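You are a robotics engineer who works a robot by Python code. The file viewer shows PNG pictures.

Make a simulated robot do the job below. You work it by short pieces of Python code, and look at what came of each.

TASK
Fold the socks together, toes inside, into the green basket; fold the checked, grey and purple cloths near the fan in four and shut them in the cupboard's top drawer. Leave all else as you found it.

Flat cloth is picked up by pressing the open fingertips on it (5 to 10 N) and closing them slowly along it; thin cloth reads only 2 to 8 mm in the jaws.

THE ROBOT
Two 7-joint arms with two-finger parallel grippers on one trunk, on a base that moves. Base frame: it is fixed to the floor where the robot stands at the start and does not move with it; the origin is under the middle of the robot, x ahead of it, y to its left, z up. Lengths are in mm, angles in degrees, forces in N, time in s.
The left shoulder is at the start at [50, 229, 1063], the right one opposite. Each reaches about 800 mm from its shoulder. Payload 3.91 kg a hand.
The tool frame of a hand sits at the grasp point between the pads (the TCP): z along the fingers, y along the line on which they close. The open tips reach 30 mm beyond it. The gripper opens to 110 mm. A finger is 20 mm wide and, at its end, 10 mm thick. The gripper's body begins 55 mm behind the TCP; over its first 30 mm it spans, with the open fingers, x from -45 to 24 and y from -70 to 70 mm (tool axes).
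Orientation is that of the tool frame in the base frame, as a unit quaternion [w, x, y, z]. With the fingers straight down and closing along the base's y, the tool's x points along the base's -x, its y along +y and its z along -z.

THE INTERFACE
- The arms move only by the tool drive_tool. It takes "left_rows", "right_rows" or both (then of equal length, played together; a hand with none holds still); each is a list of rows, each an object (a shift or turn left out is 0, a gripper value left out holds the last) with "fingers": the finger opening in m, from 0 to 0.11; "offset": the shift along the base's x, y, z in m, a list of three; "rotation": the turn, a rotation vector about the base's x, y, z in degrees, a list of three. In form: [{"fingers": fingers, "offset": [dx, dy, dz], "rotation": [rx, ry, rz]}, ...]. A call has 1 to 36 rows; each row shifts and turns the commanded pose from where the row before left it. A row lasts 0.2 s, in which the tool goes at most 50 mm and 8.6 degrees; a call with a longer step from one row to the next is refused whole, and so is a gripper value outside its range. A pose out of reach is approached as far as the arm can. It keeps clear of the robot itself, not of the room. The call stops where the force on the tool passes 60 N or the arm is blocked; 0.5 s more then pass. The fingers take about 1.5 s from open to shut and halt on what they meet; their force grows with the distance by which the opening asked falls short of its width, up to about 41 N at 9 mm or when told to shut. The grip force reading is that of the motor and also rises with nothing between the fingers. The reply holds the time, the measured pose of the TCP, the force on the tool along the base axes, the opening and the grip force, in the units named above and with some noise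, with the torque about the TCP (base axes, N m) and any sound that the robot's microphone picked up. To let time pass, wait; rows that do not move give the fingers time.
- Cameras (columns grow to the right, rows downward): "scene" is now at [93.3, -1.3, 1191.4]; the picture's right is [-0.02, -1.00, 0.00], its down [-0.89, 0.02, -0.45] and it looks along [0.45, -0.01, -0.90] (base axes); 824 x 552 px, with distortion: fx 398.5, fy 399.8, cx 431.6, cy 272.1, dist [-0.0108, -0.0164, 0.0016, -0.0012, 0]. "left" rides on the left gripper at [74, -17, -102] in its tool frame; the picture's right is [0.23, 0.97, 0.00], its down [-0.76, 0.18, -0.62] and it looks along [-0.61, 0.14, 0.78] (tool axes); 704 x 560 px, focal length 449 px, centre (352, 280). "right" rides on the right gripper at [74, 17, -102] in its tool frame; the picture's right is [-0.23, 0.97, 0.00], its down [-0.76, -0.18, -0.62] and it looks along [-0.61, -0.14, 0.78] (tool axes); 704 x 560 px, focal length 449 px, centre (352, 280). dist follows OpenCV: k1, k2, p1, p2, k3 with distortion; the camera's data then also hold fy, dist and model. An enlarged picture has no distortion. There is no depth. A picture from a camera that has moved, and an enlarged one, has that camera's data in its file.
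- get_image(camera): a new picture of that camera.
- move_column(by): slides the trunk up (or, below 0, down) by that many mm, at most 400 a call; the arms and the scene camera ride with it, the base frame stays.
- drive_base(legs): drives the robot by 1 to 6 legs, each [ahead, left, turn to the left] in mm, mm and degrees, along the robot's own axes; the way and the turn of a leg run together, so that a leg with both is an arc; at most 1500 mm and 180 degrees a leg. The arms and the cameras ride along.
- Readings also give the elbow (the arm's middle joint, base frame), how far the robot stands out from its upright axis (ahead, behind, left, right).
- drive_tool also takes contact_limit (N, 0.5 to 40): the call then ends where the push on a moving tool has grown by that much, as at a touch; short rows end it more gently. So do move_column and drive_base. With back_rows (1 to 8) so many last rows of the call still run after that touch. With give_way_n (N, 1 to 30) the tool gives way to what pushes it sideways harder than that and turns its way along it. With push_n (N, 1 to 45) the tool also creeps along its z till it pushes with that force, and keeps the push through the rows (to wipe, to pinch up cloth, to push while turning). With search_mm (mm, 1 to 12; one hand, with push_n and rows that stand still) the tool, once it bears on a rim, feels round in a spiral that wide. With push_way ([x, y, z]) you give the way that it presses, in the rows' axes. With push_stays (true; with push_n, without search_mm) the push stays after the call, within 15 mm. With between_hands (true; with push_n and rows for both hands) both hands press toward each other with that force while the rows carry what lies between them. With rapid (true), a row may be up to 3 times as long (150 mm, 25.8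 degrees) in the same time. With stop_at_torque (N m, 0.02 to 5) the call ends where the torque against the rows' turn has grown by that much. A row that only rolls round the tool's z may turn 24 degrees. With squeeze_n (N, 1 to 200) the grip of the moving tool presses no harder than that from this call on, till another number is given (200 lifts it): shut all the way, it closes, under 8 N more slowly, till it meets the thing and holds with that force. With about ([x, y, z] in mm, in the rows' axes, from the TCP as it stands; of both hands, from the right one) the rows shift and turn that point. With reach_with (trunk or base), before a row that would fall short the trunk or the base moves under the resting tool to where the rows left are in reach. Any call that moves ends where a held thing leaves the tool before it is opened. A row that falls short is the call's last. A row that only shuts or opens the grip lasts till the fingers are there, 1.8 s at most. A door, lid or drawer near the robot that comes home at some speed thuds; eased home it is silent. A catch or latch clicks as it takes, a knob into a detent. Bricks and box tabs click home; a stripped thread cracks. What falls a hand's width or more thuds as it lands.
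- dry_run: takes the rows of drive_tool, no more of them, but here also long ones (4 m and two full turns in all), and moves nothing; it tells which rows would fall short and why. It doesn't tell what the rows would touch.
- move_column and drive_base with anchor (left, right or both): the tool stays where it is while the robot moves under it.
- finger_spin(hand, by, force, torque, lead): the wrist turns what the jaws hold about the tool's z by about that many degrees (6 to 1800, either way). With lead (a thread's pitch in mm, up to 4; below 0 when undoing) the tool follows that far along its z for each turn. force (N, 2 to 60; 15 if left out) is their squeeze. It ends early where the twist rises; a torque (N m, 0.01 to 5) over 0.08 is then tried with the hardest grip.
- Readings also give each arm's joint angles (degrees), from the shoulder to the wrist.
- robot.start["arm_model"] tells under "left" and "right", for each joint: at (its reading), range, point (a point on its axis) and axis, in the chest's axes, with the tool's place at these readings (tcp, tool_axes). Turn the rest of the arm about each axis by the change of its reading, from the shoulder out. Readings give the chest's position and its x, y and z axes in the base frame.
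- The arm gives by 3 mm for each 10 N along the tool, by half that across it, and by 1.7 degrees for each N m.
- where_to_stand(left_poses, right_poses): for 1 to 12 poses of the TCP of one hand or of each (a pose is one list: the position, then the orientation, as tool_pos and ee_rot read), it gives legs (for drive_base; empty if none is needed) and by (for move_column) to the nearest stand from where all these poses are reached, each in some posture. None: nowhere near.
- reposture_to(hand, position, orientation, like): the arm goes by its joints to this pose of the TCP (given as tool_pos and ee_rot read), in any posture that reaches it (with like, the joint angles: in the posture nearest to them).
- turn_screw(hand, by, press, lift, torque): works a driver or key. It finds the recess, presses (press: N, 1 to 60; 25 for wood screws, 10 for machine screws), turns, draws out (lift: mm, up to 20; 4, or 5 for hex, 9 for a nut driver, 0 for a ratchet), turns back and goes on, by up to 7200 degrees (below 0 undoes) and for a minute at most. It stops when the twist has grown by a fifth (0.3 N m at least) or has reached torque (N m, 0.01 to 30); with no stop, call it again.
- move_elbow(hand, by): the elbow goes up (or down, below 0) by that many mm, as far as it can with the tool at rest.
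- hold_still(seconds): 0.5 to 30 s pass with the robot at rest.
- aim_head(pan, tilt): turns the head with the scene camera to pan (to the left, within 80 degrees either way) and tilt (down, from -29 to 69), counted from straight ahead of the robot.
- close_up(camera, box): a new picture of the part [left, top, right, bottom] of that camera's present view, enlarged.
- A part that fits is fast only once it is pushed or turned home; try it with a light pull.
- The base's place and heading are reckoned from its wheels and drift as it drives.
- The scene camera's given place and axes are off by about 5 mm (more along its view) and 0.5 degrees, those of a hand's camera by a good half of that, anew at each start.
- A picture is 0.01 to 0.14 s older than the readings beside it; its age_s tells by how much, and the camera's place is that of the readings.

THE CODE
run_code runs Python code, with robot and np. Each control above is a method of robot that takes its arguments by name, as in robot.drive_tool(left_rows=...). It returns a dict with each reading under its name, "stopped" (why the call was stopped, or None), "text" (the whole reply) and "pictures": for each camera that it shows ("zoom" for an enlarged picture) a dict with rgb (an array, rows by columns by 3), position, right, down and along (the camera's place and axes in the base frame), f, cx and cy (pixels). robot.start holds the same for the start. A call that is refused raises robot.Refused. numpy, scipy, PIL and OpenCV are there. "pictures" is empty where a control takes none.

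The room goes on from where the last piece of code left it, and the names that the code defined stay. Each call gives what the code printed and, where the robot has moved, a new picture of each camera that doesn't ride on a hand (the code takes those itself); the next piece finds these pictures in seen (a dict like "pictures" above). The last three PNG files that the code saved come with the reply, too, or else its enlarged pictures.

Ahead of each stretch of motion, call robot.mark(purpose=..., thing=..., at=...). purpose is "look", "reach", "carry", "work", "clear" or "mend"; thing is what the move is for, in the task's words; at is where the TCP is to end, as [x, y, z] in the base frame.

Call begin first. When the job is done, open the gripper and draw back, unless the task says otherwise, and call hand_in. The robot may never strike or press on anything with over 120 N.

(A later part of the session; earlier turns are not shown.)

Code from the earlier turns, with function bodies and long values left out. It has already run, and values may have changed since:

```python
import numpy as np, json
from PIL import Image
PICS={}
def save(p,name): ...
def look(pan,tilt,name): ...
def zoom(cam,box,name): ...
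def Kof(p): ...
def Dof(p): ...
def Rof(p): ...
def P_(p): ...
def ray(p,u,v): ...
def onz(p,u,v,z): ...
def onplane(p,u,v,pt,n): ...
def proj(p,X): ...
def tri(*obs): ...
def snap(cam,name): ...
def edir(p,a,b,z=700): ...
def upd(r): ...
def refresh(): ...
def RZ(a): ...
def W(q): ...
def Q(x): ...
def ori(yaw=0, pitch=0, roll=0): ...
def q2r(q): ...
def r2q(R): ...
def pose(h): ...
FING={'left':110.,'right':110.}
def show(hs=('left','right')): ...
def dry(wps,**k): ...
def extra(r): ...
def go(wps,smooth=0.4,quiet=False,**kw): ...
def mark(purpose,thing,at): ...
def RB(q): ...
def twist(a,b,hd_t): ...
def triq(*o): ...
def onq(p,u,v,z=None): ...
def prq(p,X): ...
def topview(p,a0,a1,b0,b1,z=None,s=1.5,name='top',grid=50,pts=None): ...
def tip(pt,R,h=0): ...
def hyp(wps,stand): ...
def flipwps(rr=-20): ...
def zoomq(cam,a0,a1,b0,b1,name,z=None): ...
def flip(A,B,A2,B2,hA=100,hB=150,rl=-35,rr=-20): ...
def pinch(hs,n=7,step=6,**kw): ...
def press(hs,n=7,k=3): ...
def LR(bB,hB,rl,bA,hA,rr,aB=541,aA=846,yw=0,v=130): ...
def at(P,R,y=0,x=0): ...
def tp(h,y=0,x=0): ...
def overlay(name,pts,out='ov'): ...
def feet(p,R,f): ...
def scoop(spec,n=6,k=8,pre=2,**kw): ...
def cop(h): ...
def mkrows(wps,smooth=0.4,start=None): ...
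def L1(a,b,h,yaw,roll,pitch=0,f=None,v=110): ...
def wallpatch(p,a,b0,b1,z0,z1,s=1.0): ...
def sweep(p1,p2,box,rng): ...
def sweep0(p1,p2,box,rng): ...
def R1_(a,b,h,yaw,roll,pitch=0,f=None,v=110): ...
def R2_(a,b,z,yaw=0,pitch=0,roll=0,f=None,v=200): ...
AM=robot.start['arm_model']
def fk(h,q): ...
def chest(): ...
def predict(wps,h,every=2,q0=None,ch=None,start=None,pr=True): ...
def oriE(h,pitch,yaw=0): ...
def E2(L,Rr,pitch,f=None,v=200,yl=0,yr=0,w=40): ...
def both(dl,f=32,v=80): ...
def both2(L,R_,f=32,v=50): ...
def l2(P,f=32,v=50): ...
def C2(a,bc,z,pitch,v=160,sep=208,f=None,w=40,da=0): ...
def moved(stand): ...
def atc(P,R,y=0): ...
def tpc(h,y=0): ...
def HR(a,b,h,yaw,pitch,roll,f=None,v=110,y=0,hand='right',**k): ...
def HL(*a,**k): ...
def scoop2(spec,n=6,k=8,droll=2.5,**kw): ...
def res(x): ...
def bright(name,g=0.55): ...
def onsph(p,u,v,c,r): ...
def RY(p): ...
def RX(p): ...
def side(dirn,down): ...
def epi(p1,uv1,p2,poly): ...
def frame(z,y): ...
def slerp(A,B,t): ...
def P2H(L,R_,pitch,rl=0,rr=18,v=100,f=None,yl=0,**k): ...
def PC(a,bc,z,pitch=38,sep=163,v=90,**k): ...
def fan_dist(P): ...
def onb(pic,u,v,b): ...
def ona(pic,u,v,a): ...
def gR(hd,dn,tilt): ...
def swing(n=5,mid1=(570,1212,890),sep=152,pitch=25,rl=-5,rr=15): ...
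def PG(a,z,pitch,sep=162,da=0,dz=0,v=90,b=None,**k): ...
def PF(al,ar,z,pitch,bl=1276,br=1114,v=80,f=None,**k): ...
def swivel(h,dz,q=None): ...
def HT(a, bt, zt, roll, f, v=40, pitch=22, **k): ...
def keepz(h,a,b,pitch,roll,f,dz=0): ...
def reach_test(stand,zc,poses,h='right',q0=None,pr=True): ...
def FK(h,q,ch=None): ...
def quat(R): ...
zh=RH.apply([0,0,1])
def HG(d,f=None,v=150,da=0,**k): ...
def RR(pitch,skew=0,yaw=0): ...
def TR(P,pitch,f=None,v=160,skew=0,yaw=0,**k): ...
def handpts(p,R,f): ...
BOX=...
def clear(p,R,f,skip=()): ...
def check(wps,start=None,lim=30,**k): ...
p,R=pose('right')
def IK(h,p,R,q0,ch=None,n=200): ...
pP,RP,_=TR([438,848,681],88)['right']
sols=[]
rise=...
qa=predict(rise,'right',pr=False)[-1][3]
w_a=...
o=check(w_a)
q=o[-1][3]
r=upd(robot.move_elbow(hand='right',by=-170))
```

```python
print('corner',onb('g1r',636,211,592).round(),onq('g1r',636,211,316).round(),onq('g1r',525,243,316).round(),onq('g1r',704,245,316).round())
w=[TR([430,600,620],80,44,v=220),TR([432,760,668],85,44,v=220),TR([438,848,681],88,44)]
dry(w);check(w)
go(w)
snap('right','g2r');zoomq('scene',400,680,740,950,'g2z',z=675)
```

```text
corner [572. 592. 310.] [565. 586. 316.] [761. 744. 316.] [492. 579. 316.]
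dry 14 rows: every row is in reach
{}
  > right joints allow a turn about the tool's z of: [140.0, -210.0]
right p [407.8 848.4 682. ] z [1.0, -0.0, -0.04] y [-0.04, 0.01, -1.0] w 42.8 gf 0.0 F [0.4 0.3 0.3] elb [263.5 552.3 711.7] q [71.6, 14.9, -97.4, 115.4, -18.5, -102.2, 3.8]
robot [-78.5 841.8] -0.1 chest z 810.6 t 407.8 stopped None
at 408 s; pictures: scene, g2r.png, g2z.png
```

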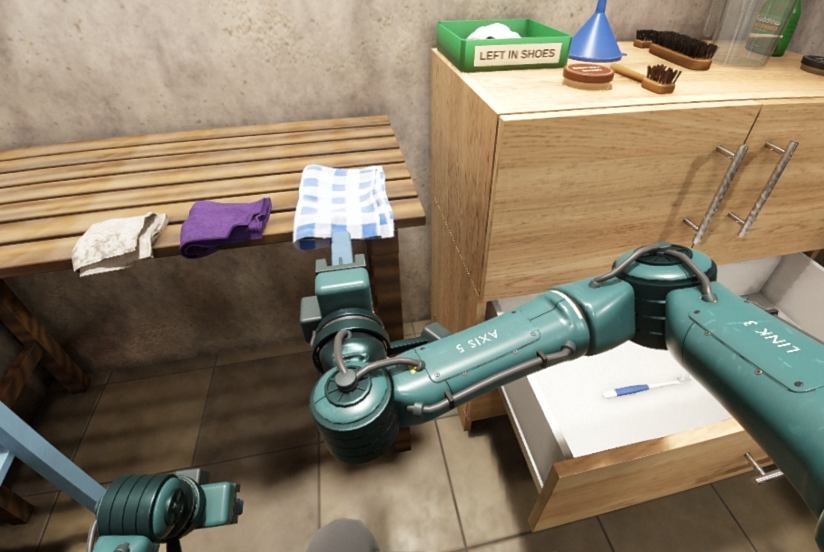

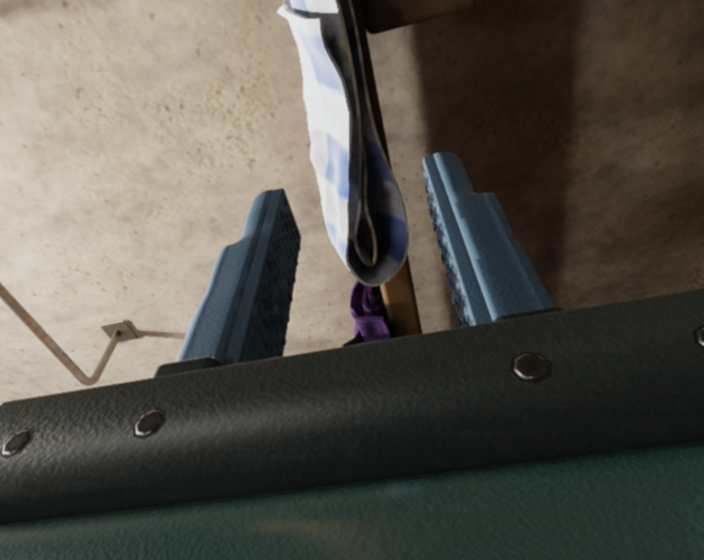

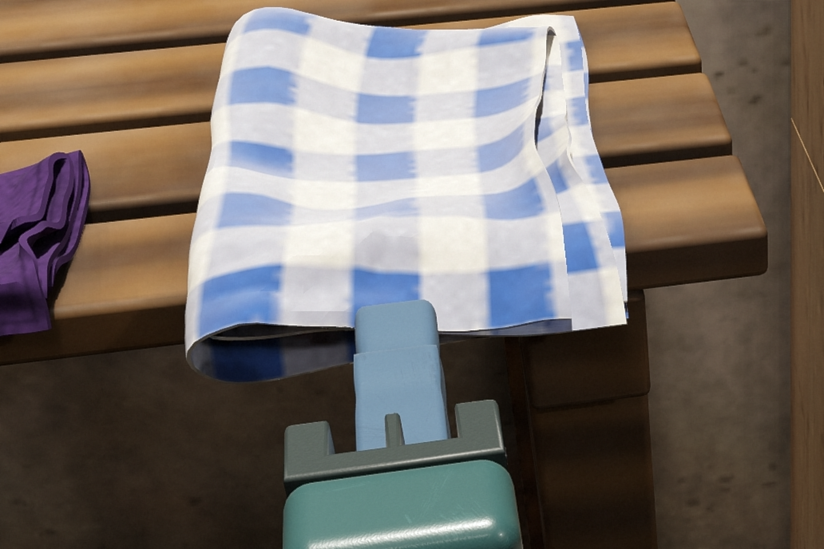

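```python
print('loop',triq(('g2z',187,355),('g2r',376,284)))
print('inner loop',triq(('g2z',207,337),('g2r',369,265)))
for uv in[(348,110),(360,110),(376,130),(347,250),(408,240),(382,300),(414,300),(368,31)]: print(uv,ona('g2r',*uv,472).round(),ona('g2r',*uv,500).round())
overlay('g2z',feet(*pose('right'),42.8),'ov')
zoom('right',[300,230,460,370],'g2rz')
```

```text
loop (array([468.9, 908. , 681.4]), [0.7, 0.7])
inner loop (array([475.8, 902.2, 682.6]), [1.4, 1.4])
(348, 110) [472. 827. 676.] [500. 836. 677.]
(360, 110) [472. 828. 671.] [500. 837. 672.]
(376, 130) [472. 837. 667.] [500. 847. 667.]
(347, 250) [472. 887. 691.] [500. 906. 695.]
(408, 240) [472. 889. 663.] [500. 908. 662.]
(382, 300) [472. 920. 681.] [500. 945. 683.]
(414, 300) [472. 925. 666.] [500. 949. 665.]
(368, 31) [472. 804. 663.] [500. 808. 662.]
at 408 s; pictures: ov.png, g2rz.png
```

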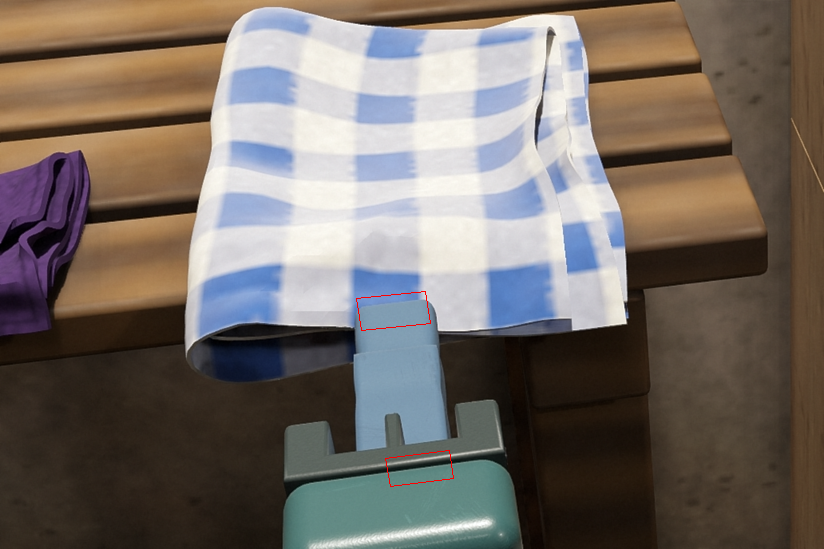

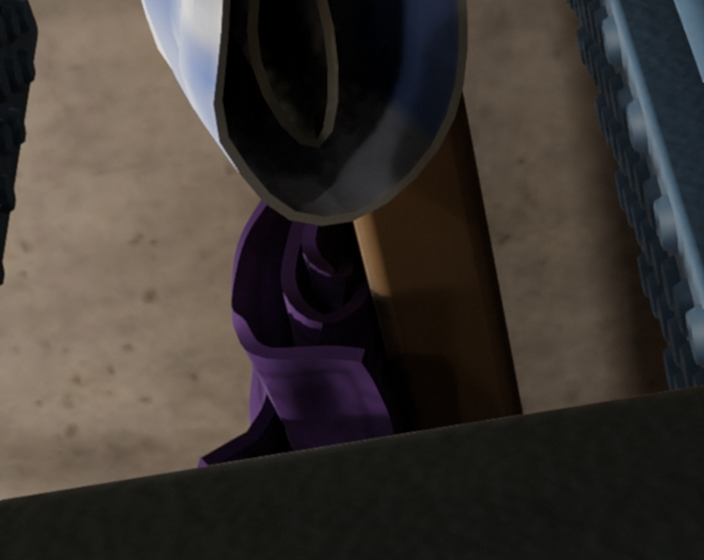

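```python
go([TR([482,850,679],88,44,v=70)],quiet=True)
r=go([TR([494,850,680],88,36,v=25)],contact_limit=4)
print(tp('right'))
P=tp('right'); P[0]=min(P[0],494)-(1.5 if r['stopped'] else 0); P[2]=684
go([TR(P,88,0,v=20,fv=40),{'T':0.5}])
snap('right','g3r');zoomq('scene',400,680,740,950,'g3z',z=675)
```

```text
> right joints allow a turn about the tool's z of: [140.0, -230.0]
  > right joints allow a turn about the tool's z of: [140.0, -230.0]
right p [464.3 850.6 681. ] z [1.0, -0.0, -0.03] y [-0.03, 0.0, -1.0] w 36.8 gf 0.1 F [0.4 0.1 0.6] elb [266.3 552.8 721.9] q [73.3, 14.8, -96.0, 105.2, -16.5, -92.0, 5.7]
robot [-78.5 841.8] -0.1 chest z 811.2 t 410.7 stopped None
[494.3 850.6 680.1]
  > right joints allow a turn about the tool's z of: [140.0, -230.0]
right p [464.  850.3 686.7] z [1.0, 0.0, -0.03] y [-0.03, -0.0, -1.0] w 5.2 gf 6.5 F [0.5 0.2 2.9] elb [265.5 550.5 724.1] q [73.7, 15.2, -95.6, 105.8, -16.2, -91.7, 5.0]
robot [-78.5 841.8] -0.1 chest z 811.2 t 422.3 stopped None
at 422 s; pictures: scene, g3r.png, g3z.png
```

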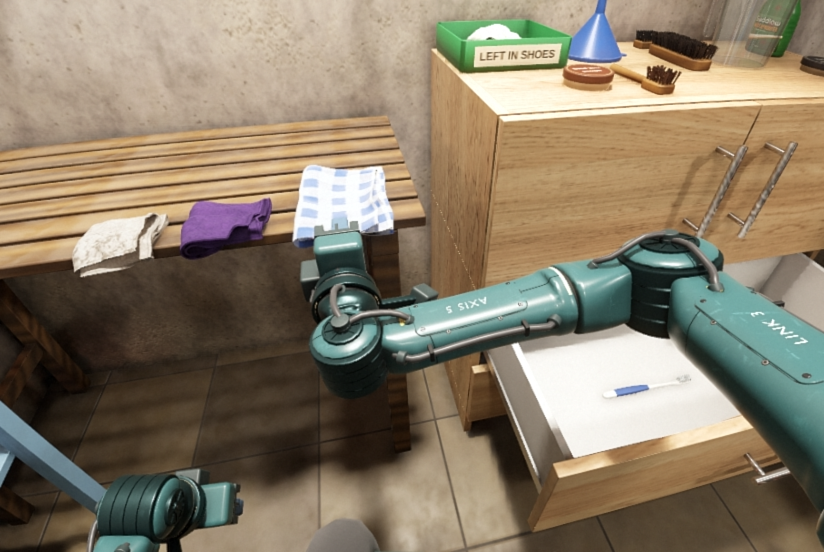

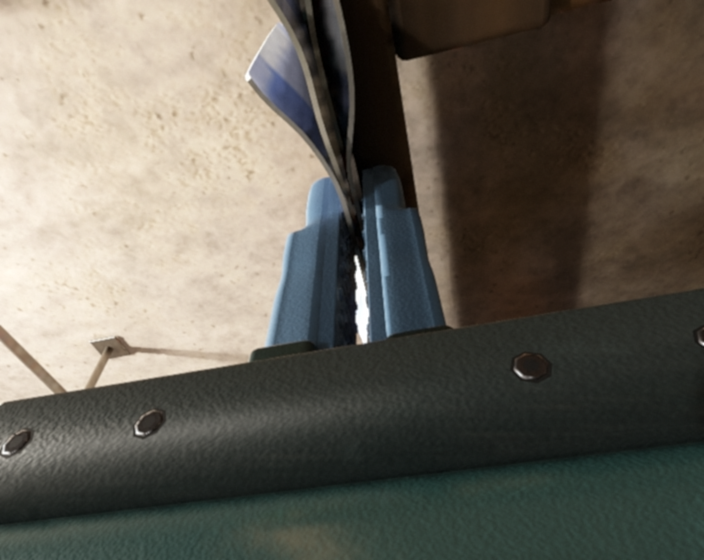

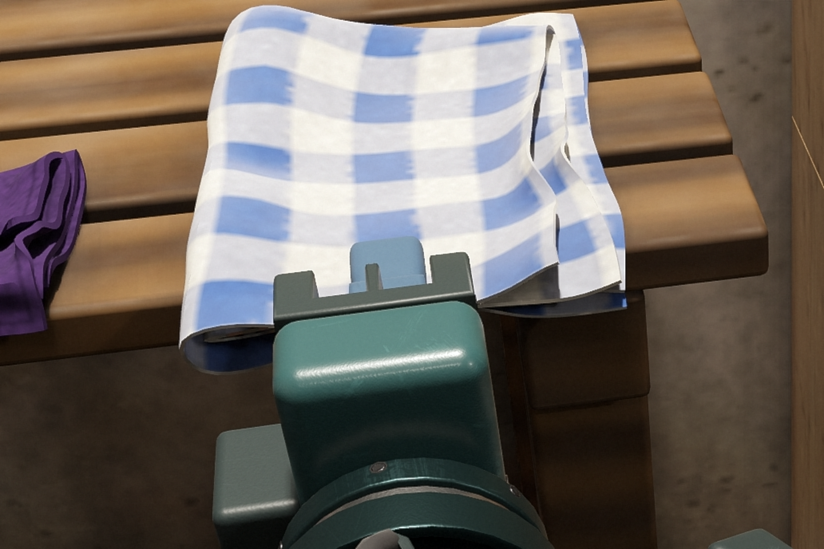

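```python
print(r['text'][:600])
r=upd(robot.drive_tool(right_rows=[{'fingers':0.0,'offset':[0,0,0.003]},{'fingers':0.0,'offset':[0,0,0.003]},{'fingers':0.0}],squeeze_n=22));extra(r);show(['right']);print(r['text'][:400])
```

```text
clock: 410.7
left_tool_pos: [525.2, 1004.7, 352.6]
left_ee_rot: [0.168, 0.123, 0.978, 0.001]
left_contact_force: [0.4, -0.1, 0.1]
left_torque: [0.0, 0.06, -0.01]
left_gripper_width: 49.0
left_grip_force: 0.0
left_joint angles: [-7.9, 10.6, -5.6, 107.7, 5.3, -79.8, 5.9]
left_elbow: [180.1, 1112.9, 505.9]
right_tool_pos: [625.9, 739.9, 681.0]
right_ee_rot: [0.44, -0.452, 0.557, -0.54]
right_contact_force: [0.4, 0.0, 0.6]
right_torque: [-0.01, 0.07, -0.03]
right_gripper_width: 36.8
right_grip_force: 0.1
right_joint angles: [73.3, 14.8, -96.0, 105.2, -16.5, -92.0, 5.7]
right_elbow: [372.0, 488.0, 
  > right joints allow a turn about the tool's z of: [140.0, -230.0]
right p [464.1 850.2 691. ] z [1.0, 0.0, -0.04] y [-0.04, 0.0, -1.0] w 4.5 gf 21.3 F [0.5 0.  0.4] elb [267.  549.9 726. ] q [74.1, 15.3, -94.9, 106.2, -15.1, -91.8, 4.4]
robot [-78.5 841.8] -0.1 chest z 811.2 t 423.0 stopped None
clock: 423.0
left_tool_pos: [525.2, 1004.7, 352.7]
left_ee_rot: [0.168, 0.123, 0.978, 0.001]
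left_contact_force: [0.0, 0.1, -0.1]
left_torque: [-0.02, -0.02, -0.02]
left_gripper_width: 49.0
left_grip_force: 0.0
left_joint angles: [-7.9, 10.6, -5.6, 107.8, 5.3, -79.8, 5.9]
left_elbow: [180.1, 1112.9, 505.9]
right_tool_pos: [625.6, 739.5, 691.0]
right_ee_rot: [0.44, -0.455, 0.558, -0.537]
right_cont
at 423 s; pictures: scene
```

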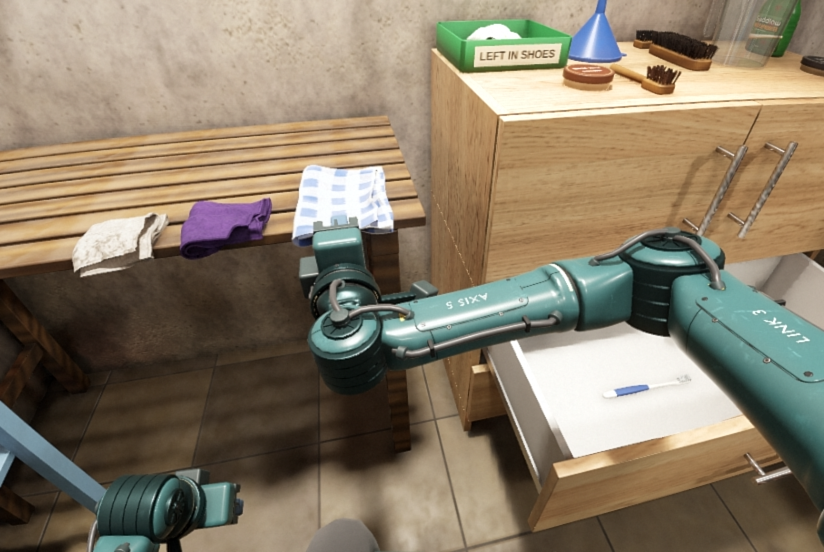

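```python
w=[TR([492,850,755],82,v=90),TR([468,848,842],72,v=100),TR([425,790,825],64,v=110),TR([420,640,715],56,v=150),TR([435,540,650],53,v=130),TR([455,505,570],52,v=100)]
dry(w);check(w)
mark('carry','checked cloth, into the top drawer',[350,505,368])
go(w,smooth=0.6)
snap('right','g4r');p_=snap('scene','g4');zoom('scene',[470,220,700,460],'g4z')
```

```text
dry 30 rows: every row is in reach
{'table': (7, 0)}
  > right joints allow a turn about the tool's z of: [270.0, -150.0]
right p [430.7 504.8 588.8] z [0.79, -0.0, -0.62] y [-0.62, -0.0, -0.79] w 4.5 gf 21.5 F [ 0.4  0.3 -0.3] elb [ 52.2 317.9 756.1] q [49.3, 75.5, -65.6, 119.6, 28.2, -48.9, -26.1]
robot [-78.5 841.8] -0.1 chest z 811.2 t 429.5 stopped None
at 430 s; pictures: scene, g4r.png, g4.png, g4z.png
```

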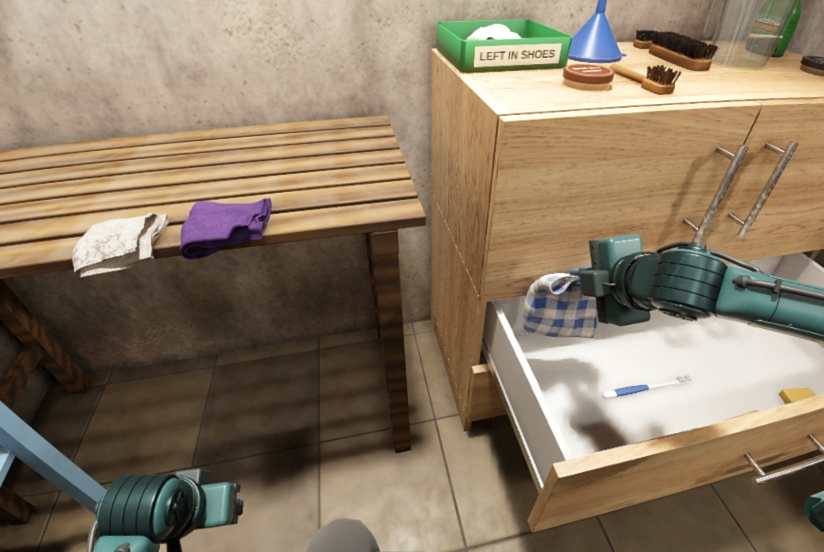

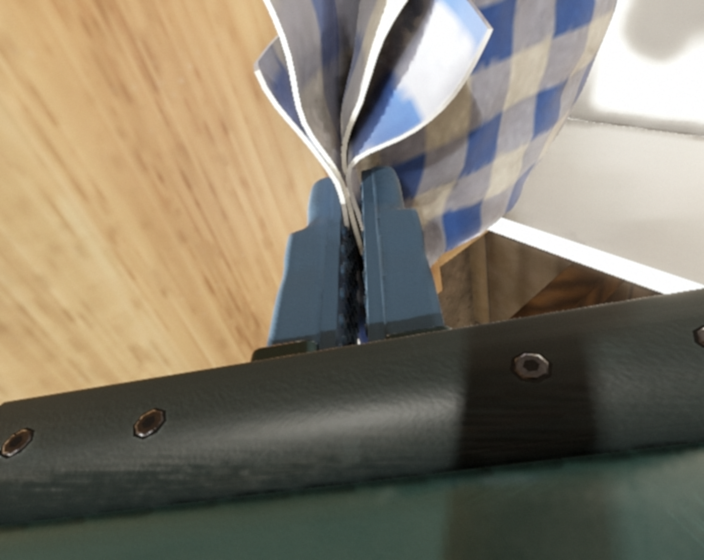

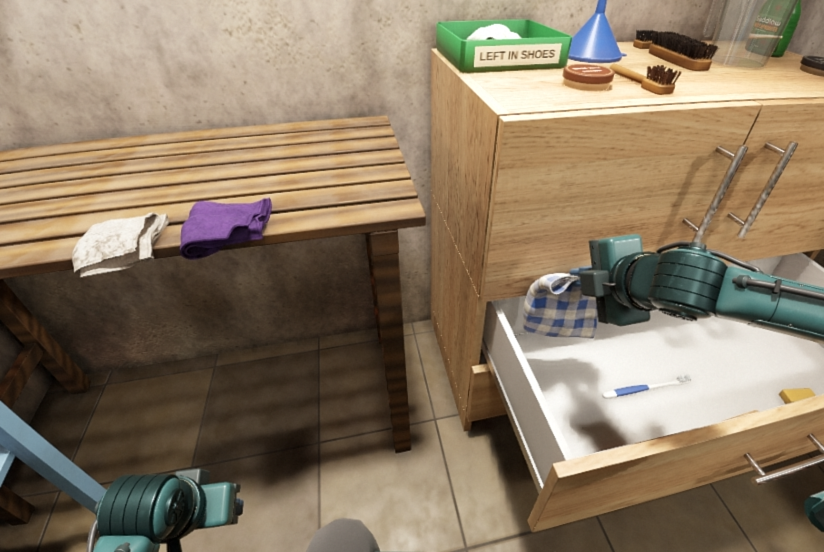

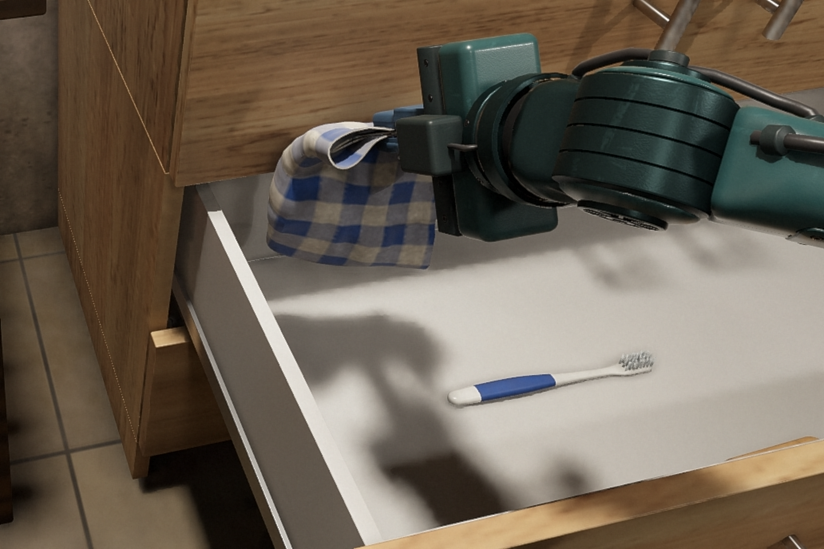

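```python
for b in(555,565,575): print('L',b,onb('g4z',268,248,b).round())
for b in(435,445,455): print('R',b,onb('g4z',428,267,b).round())
print(epi('g4z',(270,250),'g4r',[(615,20),(590,80),(550,150),(510,205),(490,228)]))
print(epi('g4z',(272,185),'g4r',[(615,20),(590,80),(550,150),(510,205),(490,228),(430,262)]))
print('brush',onq('g4z',449,397,322).round(),onq('g4z',654,362,326).round(), 'floor line L',onq('g4r',570,119,313).round(),onq('g4r',704,134,313).round(),'wall top',onq('g4r',492,228,460).round(),onq('g4r',704,295,460).round())
```

```text
L 555 [491. 555. 420.]
L 565 [474. 565. 440.]
L 575 [457. 575. 461.]
R 435 [448. 435. 416.]
R 445 [438. 445. 430.]
R 455 [427. 455. 444.]
(array([478.1, 560.3, 432.3]), 0.1, array([535.7, 169.6]))
(array([476.8, 571.3, 507.6]), 0.0, array([447.1, 252.3]))
brush [387. 424. 322.] [379. 239. 326.] floor line L [530. 585. 313.] [440. 583. 313.] wall top [487. 587. 460.] [380. 582. 460.]
at 430 s; pictures: none, as the robot has not moved
```

```python
BOX['lwall']=([233,584,300],[580,600,461]);BOX['doors']=([514,-160,485],[920,633,815])
B1=502
w1=[TR([474,B1,500],60,v=90,yaw=8),TR([490,B1,463],65,v=70,yaw=13),TR([518,B1,455],66,v=60,yaw=14),TR([516,B1,443],66,v=40,yaw=14),TR([480,B1,438],58,v=60,yaw=8),TR([445,B1,413],46,v=60,yaw=2)]
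w2=[TR([410,B1,380],35,v=60),TR([386,B1,353],28,v=55),TR([373,B1,340],24,v=45)]
w3=[TR([368,B1,340],20,26),TR([345,B1,340],10,30),TR([345,B1,420],10,30)]
dry(w1+w2+w3);check(w1+w2+w3,lim=40);
go(w1)
snap('right','g5r');zoom('scene',[470,240,700,480],'g5z')
```

```text
dry 34 rows: every row is in reach
{'front': (16, 26), 'lwall': (20, 21), 'floor': (16, 28), 'doors': (18, 8), 'arm-front': (20, 26)}
  > right joints allow a turn about the tool's z of: [280.0, -200.0]
right p [424.3 501.3 434.4] z [0.72, 0.03, -0.7] y [-0.69, -0.03, -0.72] w 4.5 gf 22.1 F [0.4 0.3 0.2] elb [ 72.7 337.5 706. ] q [41.6, 66.1, -76.8, 102.3, 14.0, -35.2, -18.3]
robot [-78.5 841.8] -0.1 chest z 809.8 t 434.1 stopped None
at 434 s; pictures: scene, g5r.png, g5z.png
```

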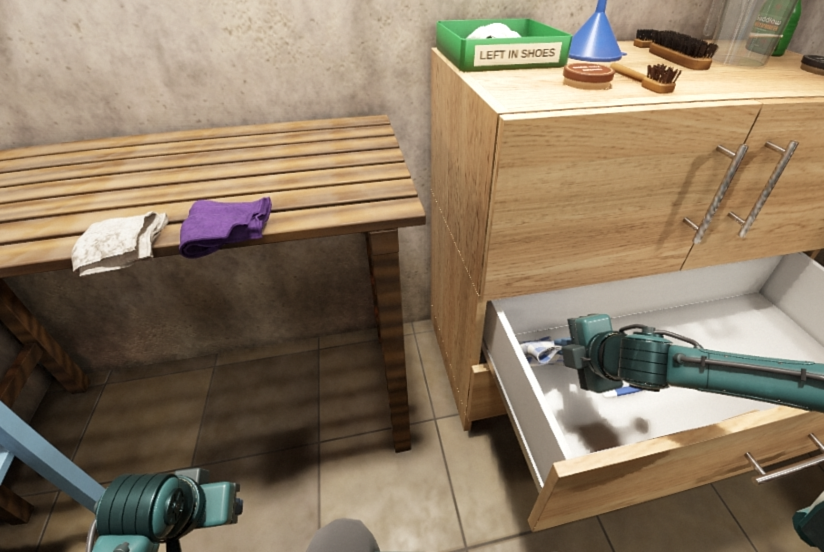

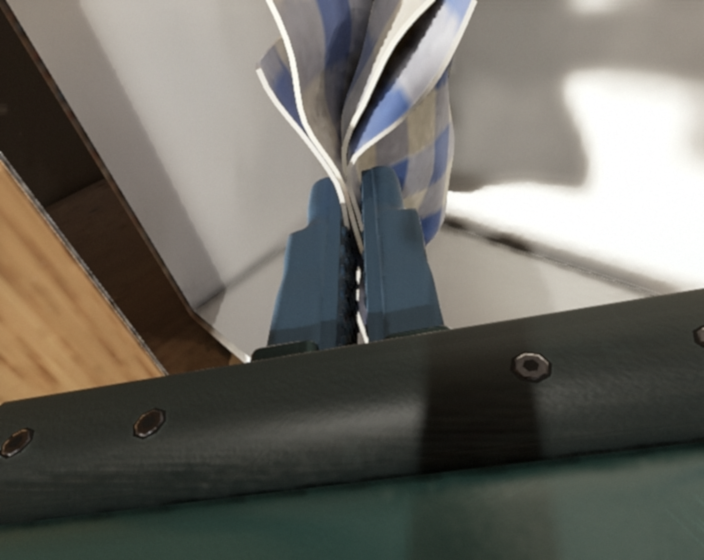

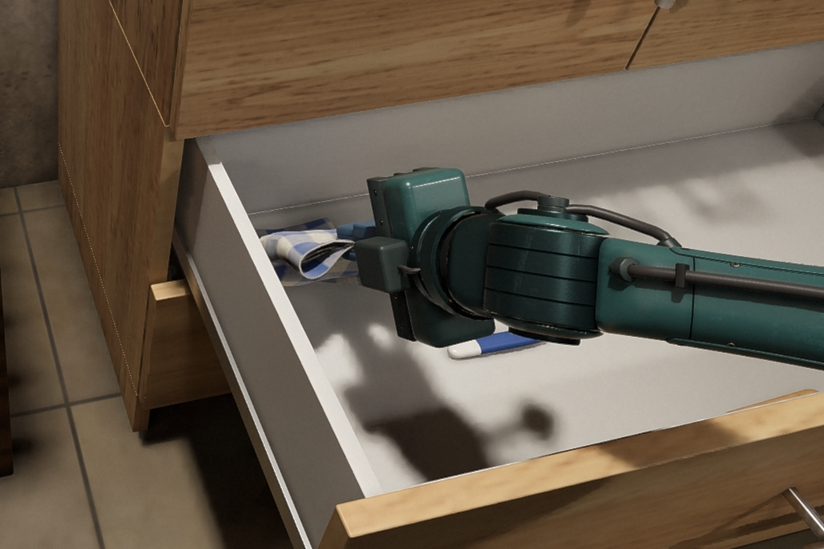

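```python
print(onq('g5z',328,220,318).round(),onq('g5z',285,228,318).round(),onq('g5z',300,285,315).round())
go(w2)
snap('right','g6r');zoom('scene',[470,270,700,510],'g6z')
```

```text
[540. 459. 318.] [539. 503. 318.] [477. 514. 315.]
  > right joints allow a turn about the tool's z of: [270.0, -180.0]
right p [360.8 502.5 367.3] z [0.41, -0.0, -0.91] y [-0.91, 0.01, -0.41] w 4.5 gf 21.6 F [ 0.2  0.1 -0.1] elb [ 86.8 343.5 703.9] q [46.1, 63.8, -86.4, 99.5, 38.6, -43.3, -31.5]
robot [-78.5 841.8] -0.1 chest z 810.4 t 436.7 stopped None
at 437 s; pictures: scene, g6r.png, g6z.png
```

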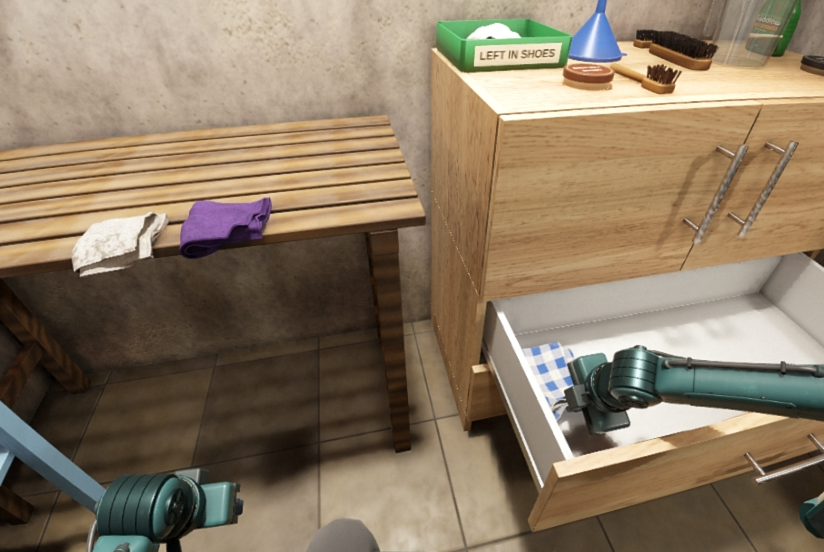

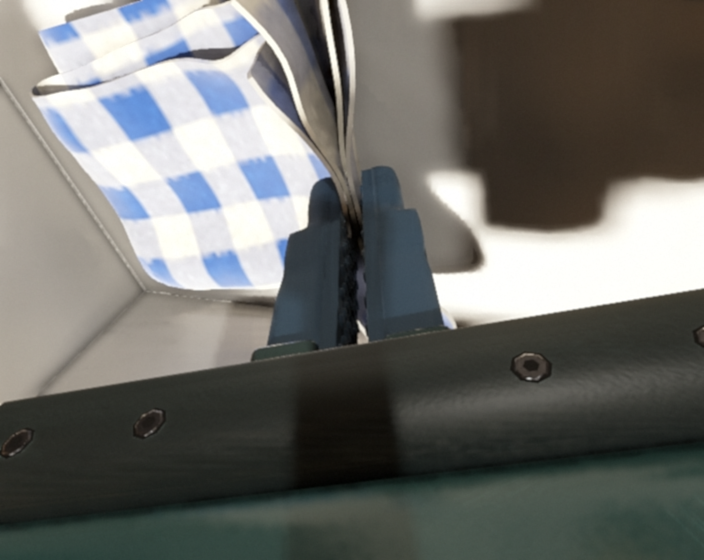

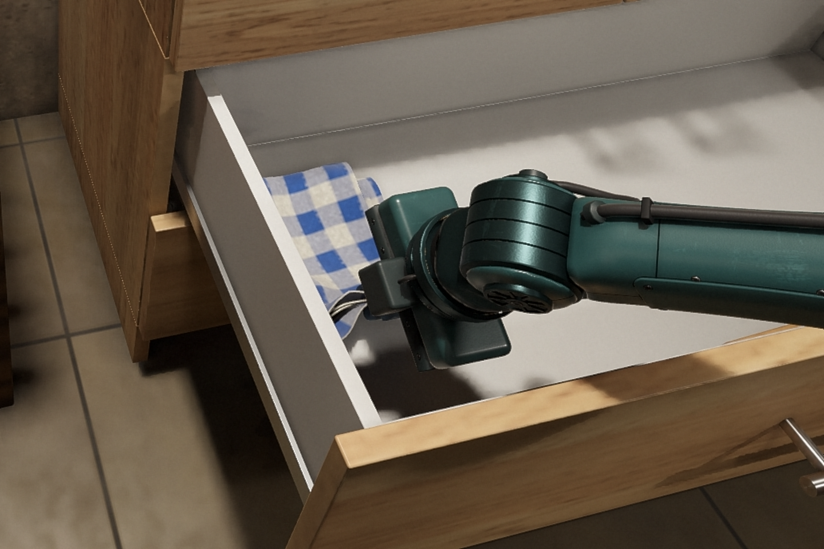

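```python
print(onq('g6r',35,92,326).round(),onq('g6r',42,32,319).round(),onq('g6r',160,282,330).round())
mark('clear','checked cloth, in the drawer',[345,502,470])
FING['right']=16.   # the first row opens straight to 16 mm and more
w3=[TR([368,B1,340],21,28,T=0.6,fv=100),TR([343,B1,338],11,30,v=45),TR([340,B1,365],10,32,v=70),TR([350,B1,450],18,36,v=130)]
check(w3,lim=30)
go(w3)
snap('right','g7r');zoom('scene',[470,270,700,510],'g7z')
```

```text
[523. 453. 326.] [505. 433. 319.] [515. 559. 330.]
{'front': (15, 0), 'lwall': (19, 0), 'floor': (15, 0), 'arm-front': (19, 0)}
  > right joints allow a turn about the tool's z of: [220.0, -130.0]
right p [340.6 501.3 478.2] z [0.31, -0.0, -0.95] y [-0.95, -0.0, -0.31] w 34.2 gf 0.0 F [ 0.2  0.2 -0.1] elb [ 62.9 320.2 756.1] q [56.6, 74.1, -81.8, 115.4, 56.6, -60.1, -40.8]
robot [-78.5 841.8] -0.1 chest z 810.4 t 439.9 stopped None
at 440 s; pictures: scene, g7r.png, g7z.png
```

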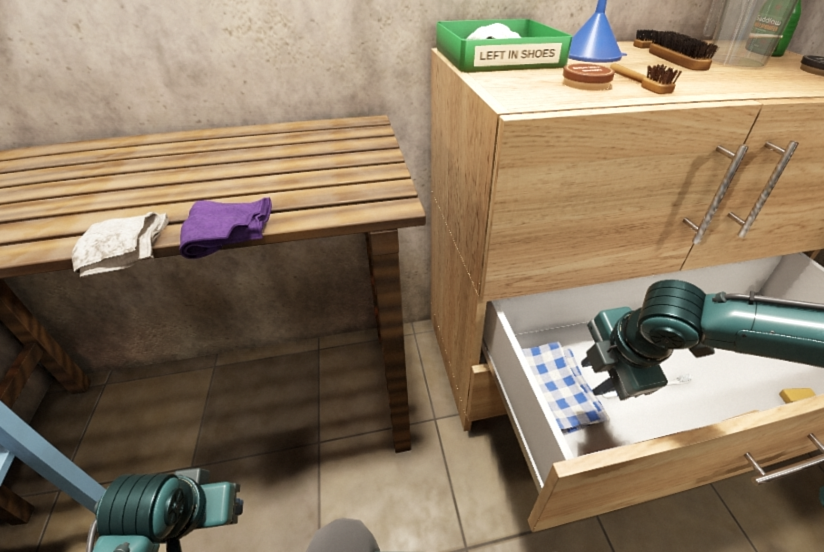

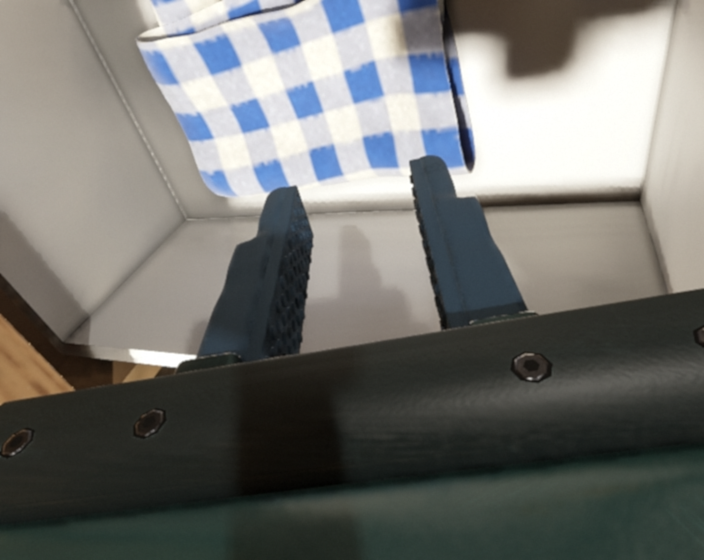

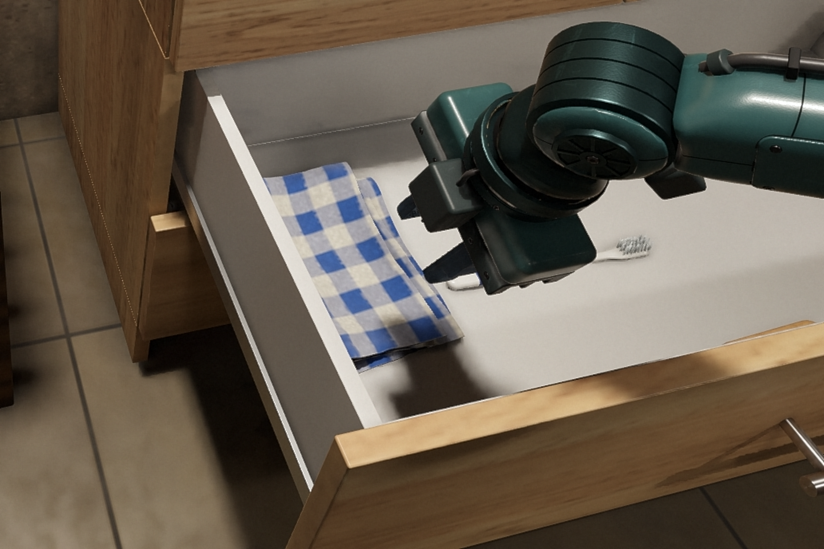

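```python
w=[TR([385,530,570],48,40,v=200),TR([425,690,650],75,44,v=220),TR([425,870,680],86,46,v=220,yaw=10),TR([438,992,683],88,46,v=180,yaw=18)]
dry(w+[TR([492,1010,683],88,46,yaw=18)]);check(w);predict(w+[TR([492,1010,683],88,46,yaw=18)],'right',4)
mark('reach','purple cloth',[464,1000,684])
go(w)
snap('right','h0r');zoomq('scene',440,600,920,1100,'h0z',z=675);zoom('right',[250,0,500,300],'h0rz')
```

```text
dry 20 rows: every row is in reach
{}
r 0 tcp [342. 503. 486.] elb [ 59. 319. 758.] wr [277. 504. 664.] q [ 57.  75. -81. 117.  55. -60. -39.] err 0
r 4 tcp [362. 535. 584.] elb [ 34. 310. 776.] wr [224. 535. 714.] q [ 57.  81. -77. 133.  28. -56. -18.] err 0
r 8 tcp [392. 675. 650.] elb [147. 381. 699.] wr [211. 674. 709.] q [ 56.  52. -79. 136.  -7. -82.  -6.] err 0
r 12 tcp [396. 838. 678.] elb [226. 512. 659.] wr [209. 810. 697.] q [ 59.  23. -85. 123. -22. -89.  -9.] err 0
r 16 tcp [414. 973. 684.] elb [248. 618. 664.] wr [233. 917. 691.] q [ 62.   3. -87. 102. -24. -79.  -8.] err 0
r 19 tcp [ 463. 1001.  684.] elb [253. 643. 677.] wr [283. 942. 691.] q [ 64.  -2. -85.  88. -22. -70.  -5.] err 0
  > right joints allow a turn about the tool's z of: [60.0, -190.0]
right p [409.8 983.8 683.9] z [0.95, 0.31, -0.04] y [-0.04, -0.01, -1.0] w 46.2 gf 0.1 F [ 0.3 -0.1  0.5] elb [249.1 626.7 665.8] q [62.1, 1.2, -87.6, 100.6, -24.0, -79.7, -6.9]
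robot [-78.5 841.8] -0.1 chest z 810.5 t 443.9 stopped None
at 444 s; pictures: scene, h0r.png, h0z.png, h0rz.png
```

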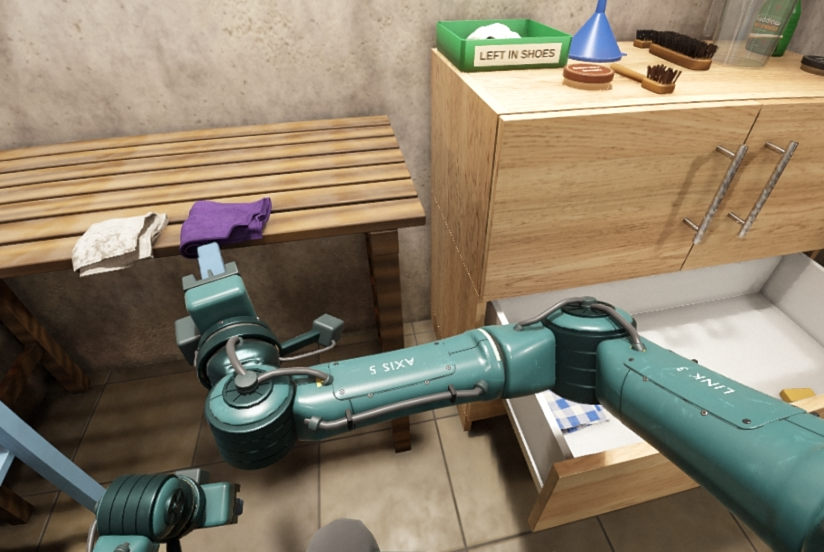

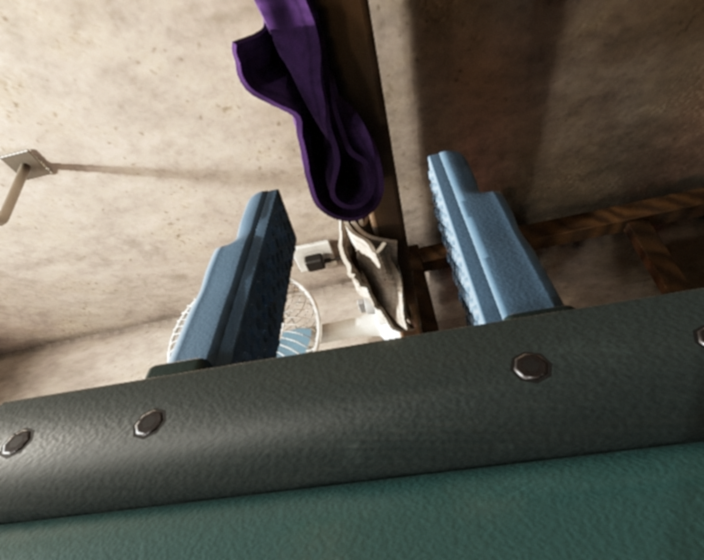

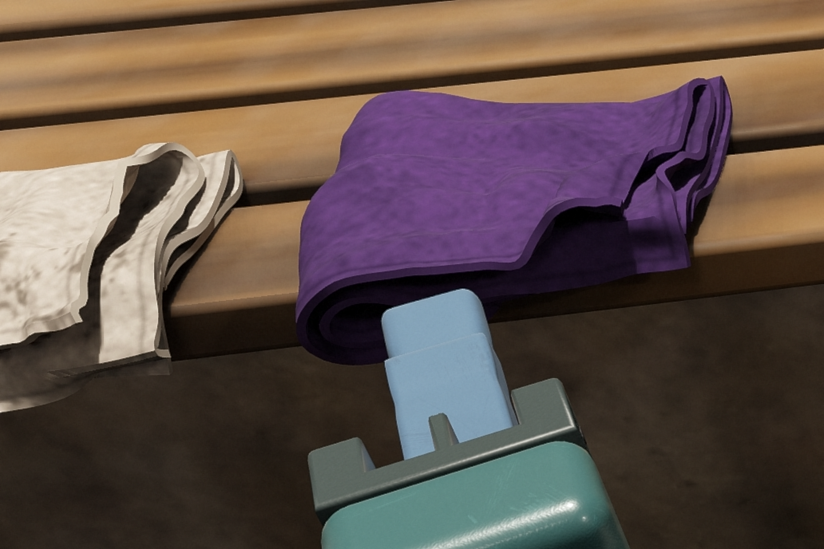

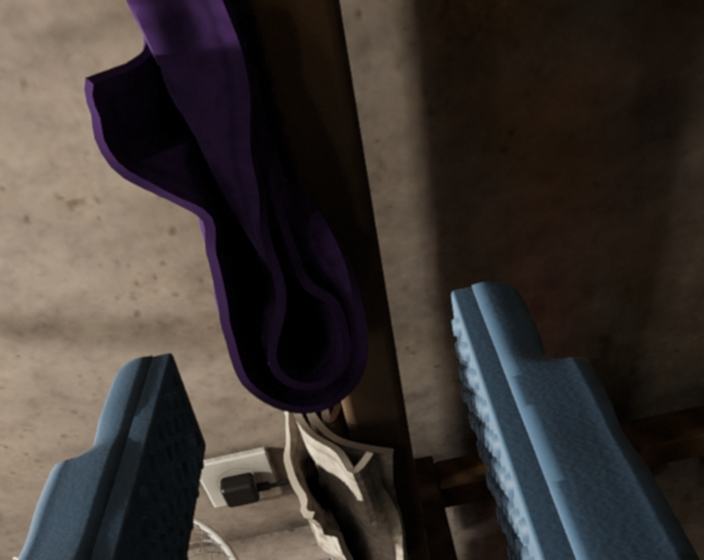

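```python
def br(name,g=0.45,out=None):
    a=(PICS[name]['rgb']/255.)**g; Image.fromarray((a*255).astype(np.uint8)).save((out or name+'b')+'.png')
zoom('right',[215,0,415,230],'h1rz');br('h1rz');br('h0z');br('g2rz')
print('loop',triq(('h0z',297,330),('h0r',348,219)))
print('top kink',triq(('h0z',522,266),('h0r',298,114)),'top corner',triq(('h0z',622,207),('h0r',234,44)))
```

```text
loop (array([ 471.6, 1037.3,  688.9]), [1.9, 1.9])
top kink (array([478.2, 982.6, 695.5]), [1.7, 1.7]) top corner (array([480.7, 954.4, 708. ]), [2.1, 2.1])
at 444 s; pictures: h1rzb.png, h0zb.png, g2rzb.png
```

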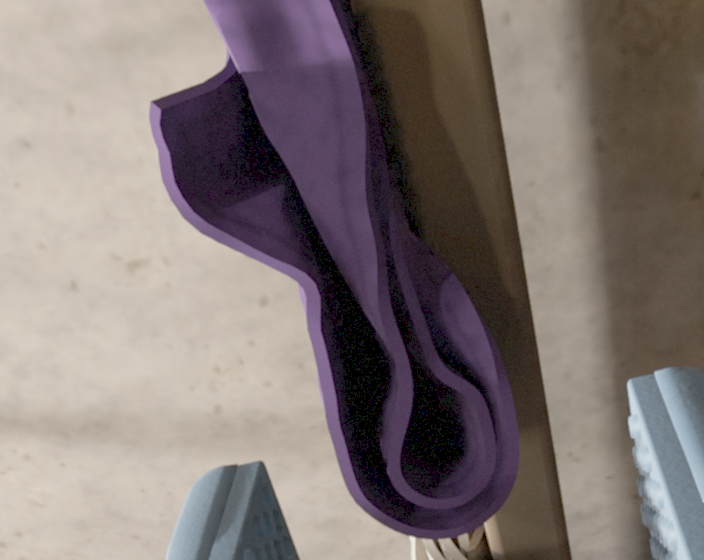

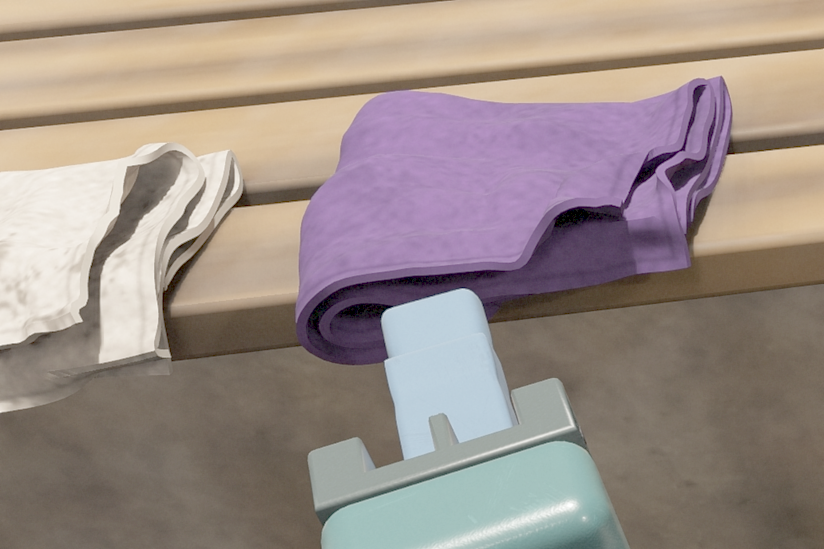

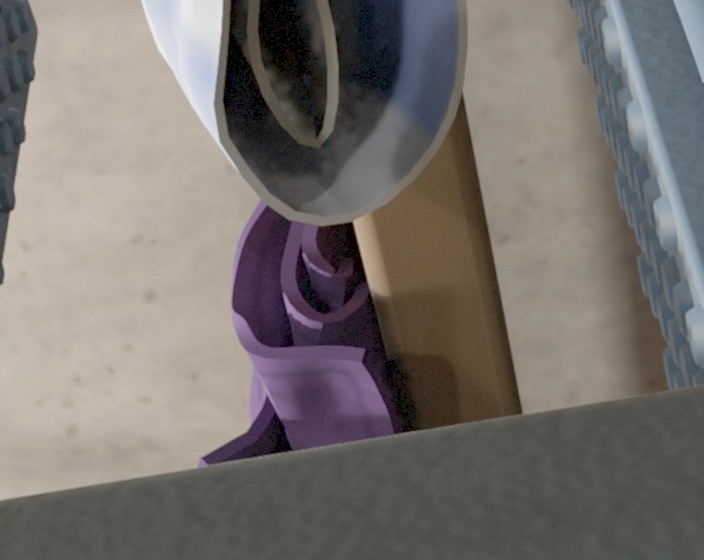

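```python
poly=[(480,520),(515,470),(512,400),(490,330),(455,275),(420,240),(395,200)]
for uv in[(470,304),(495,307),(520,302),(545,294),(565,285)]:
    X,e,q=epi('g0z2',uv,'h1rz',poly); print(uv,X.round(),round(e,1),q.round())
poly=[(400,530),(355,490),(335,420),(320,340),(312,285)]
for uv in[(465,262),(490,254),(530,250),(570,247)]:
    X,e,q=epi('g0z2',uv,'h1rz',poly); print('top',uv,X.round(),round(e,1),q.round())
print([ona('h0r',*uv,498).round() for uv in[(368,0),(385,120),(403,235)]])
```

```text
(470, 304) [ 470. 1034.  680.] 1.1 [480. 520.]
(495, 307) [ 470. 1026.  675.] 0.0 [500. 491.]
(520, 302) [ 478. 1020.  671.] 0.1 [513. 430.]
(545, 294) [ 483. 1011.  671.] 0.1 [504. 375.]
(565, 285) [ 486. 1003.  672.] 0.0 [488. 326.]
top (465, 262) [ 473. 1031.  697.] 0.2 [390. 521.]
top (490, 254) [ 472. 1020.  700.] 0.1 [355. 490.]
top (530, 250) [ 473. 1005.  699.] 0.1 [336. 425.]
top (570, 247) [474. 991. 698.] 0.2 [322. 351.]
[array([498., 958., 663.]), array([ 498., 1007.,  664.]), array([ 498., 1088.,  666.])]
at 444 s; pictures: none, as the robot has not moved
```

```python
go([TR([458,1009,685],88,48,v=80,yaw=16),TR([481,1015,685],88,48,v=60,yaw=15)],quiet=True)
r=go([TR([492.5,1018,686],88,46,v=25,yaw=15)],contact_limit=4)
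snap('right','h2r')
r=upd(robot.drive_tool(right_rows=[{'fingers':0.0}],squeeze_n=22));extra(r);FING['right']=0.;show(['right']);print(tp('right'))
snap('right','h3r');br('h3r',0.55);zoomq('scene',440,600,920,1100,'h3z',z=675)
```

```text
> right joints allow a turn about the tool's z of: [70.0, -220.0]
  > right joints allow a turn about the tool's z of: [80.0, -220.0]
right p [ 464.2 1009.7  687.1] z [0.96, 0.26, -0.03] y [-0.03, -0.01, -1.0] w 46.2 gf 0.2 F [ 0.3 -0.1  0.4] elb [253.4 660.4 680.9] q [64.8, -5.2, -85.7, 84.8, -22.7, -73.1, -4.7]
robot [-78.5 841.8] -0.1 chest z 810.3 t 447.1 stopped None
  > right joints allow a turn about the tool's z of: [80.0, -220.0]
right p [ 463.4 1009.7  687.3] z [0.96, 0.26, -0.03] y [-0.03, -0.01, -1.0] w 6.5 gf 32.7 F [0.  0.  1.1] elb [253.4 660.4 680.9] q [64.8, -5.2, -85.7, 84.9, -22.8, -73.2, -4.7]
robot [-78.5 841.8] -0.1 chest z 810.3 t 449.2 stopped None
[ 492.4 1017.6  686.5]
at 449 s; pictures: scene, h3r.png, h3rb.png, h3z.png
```

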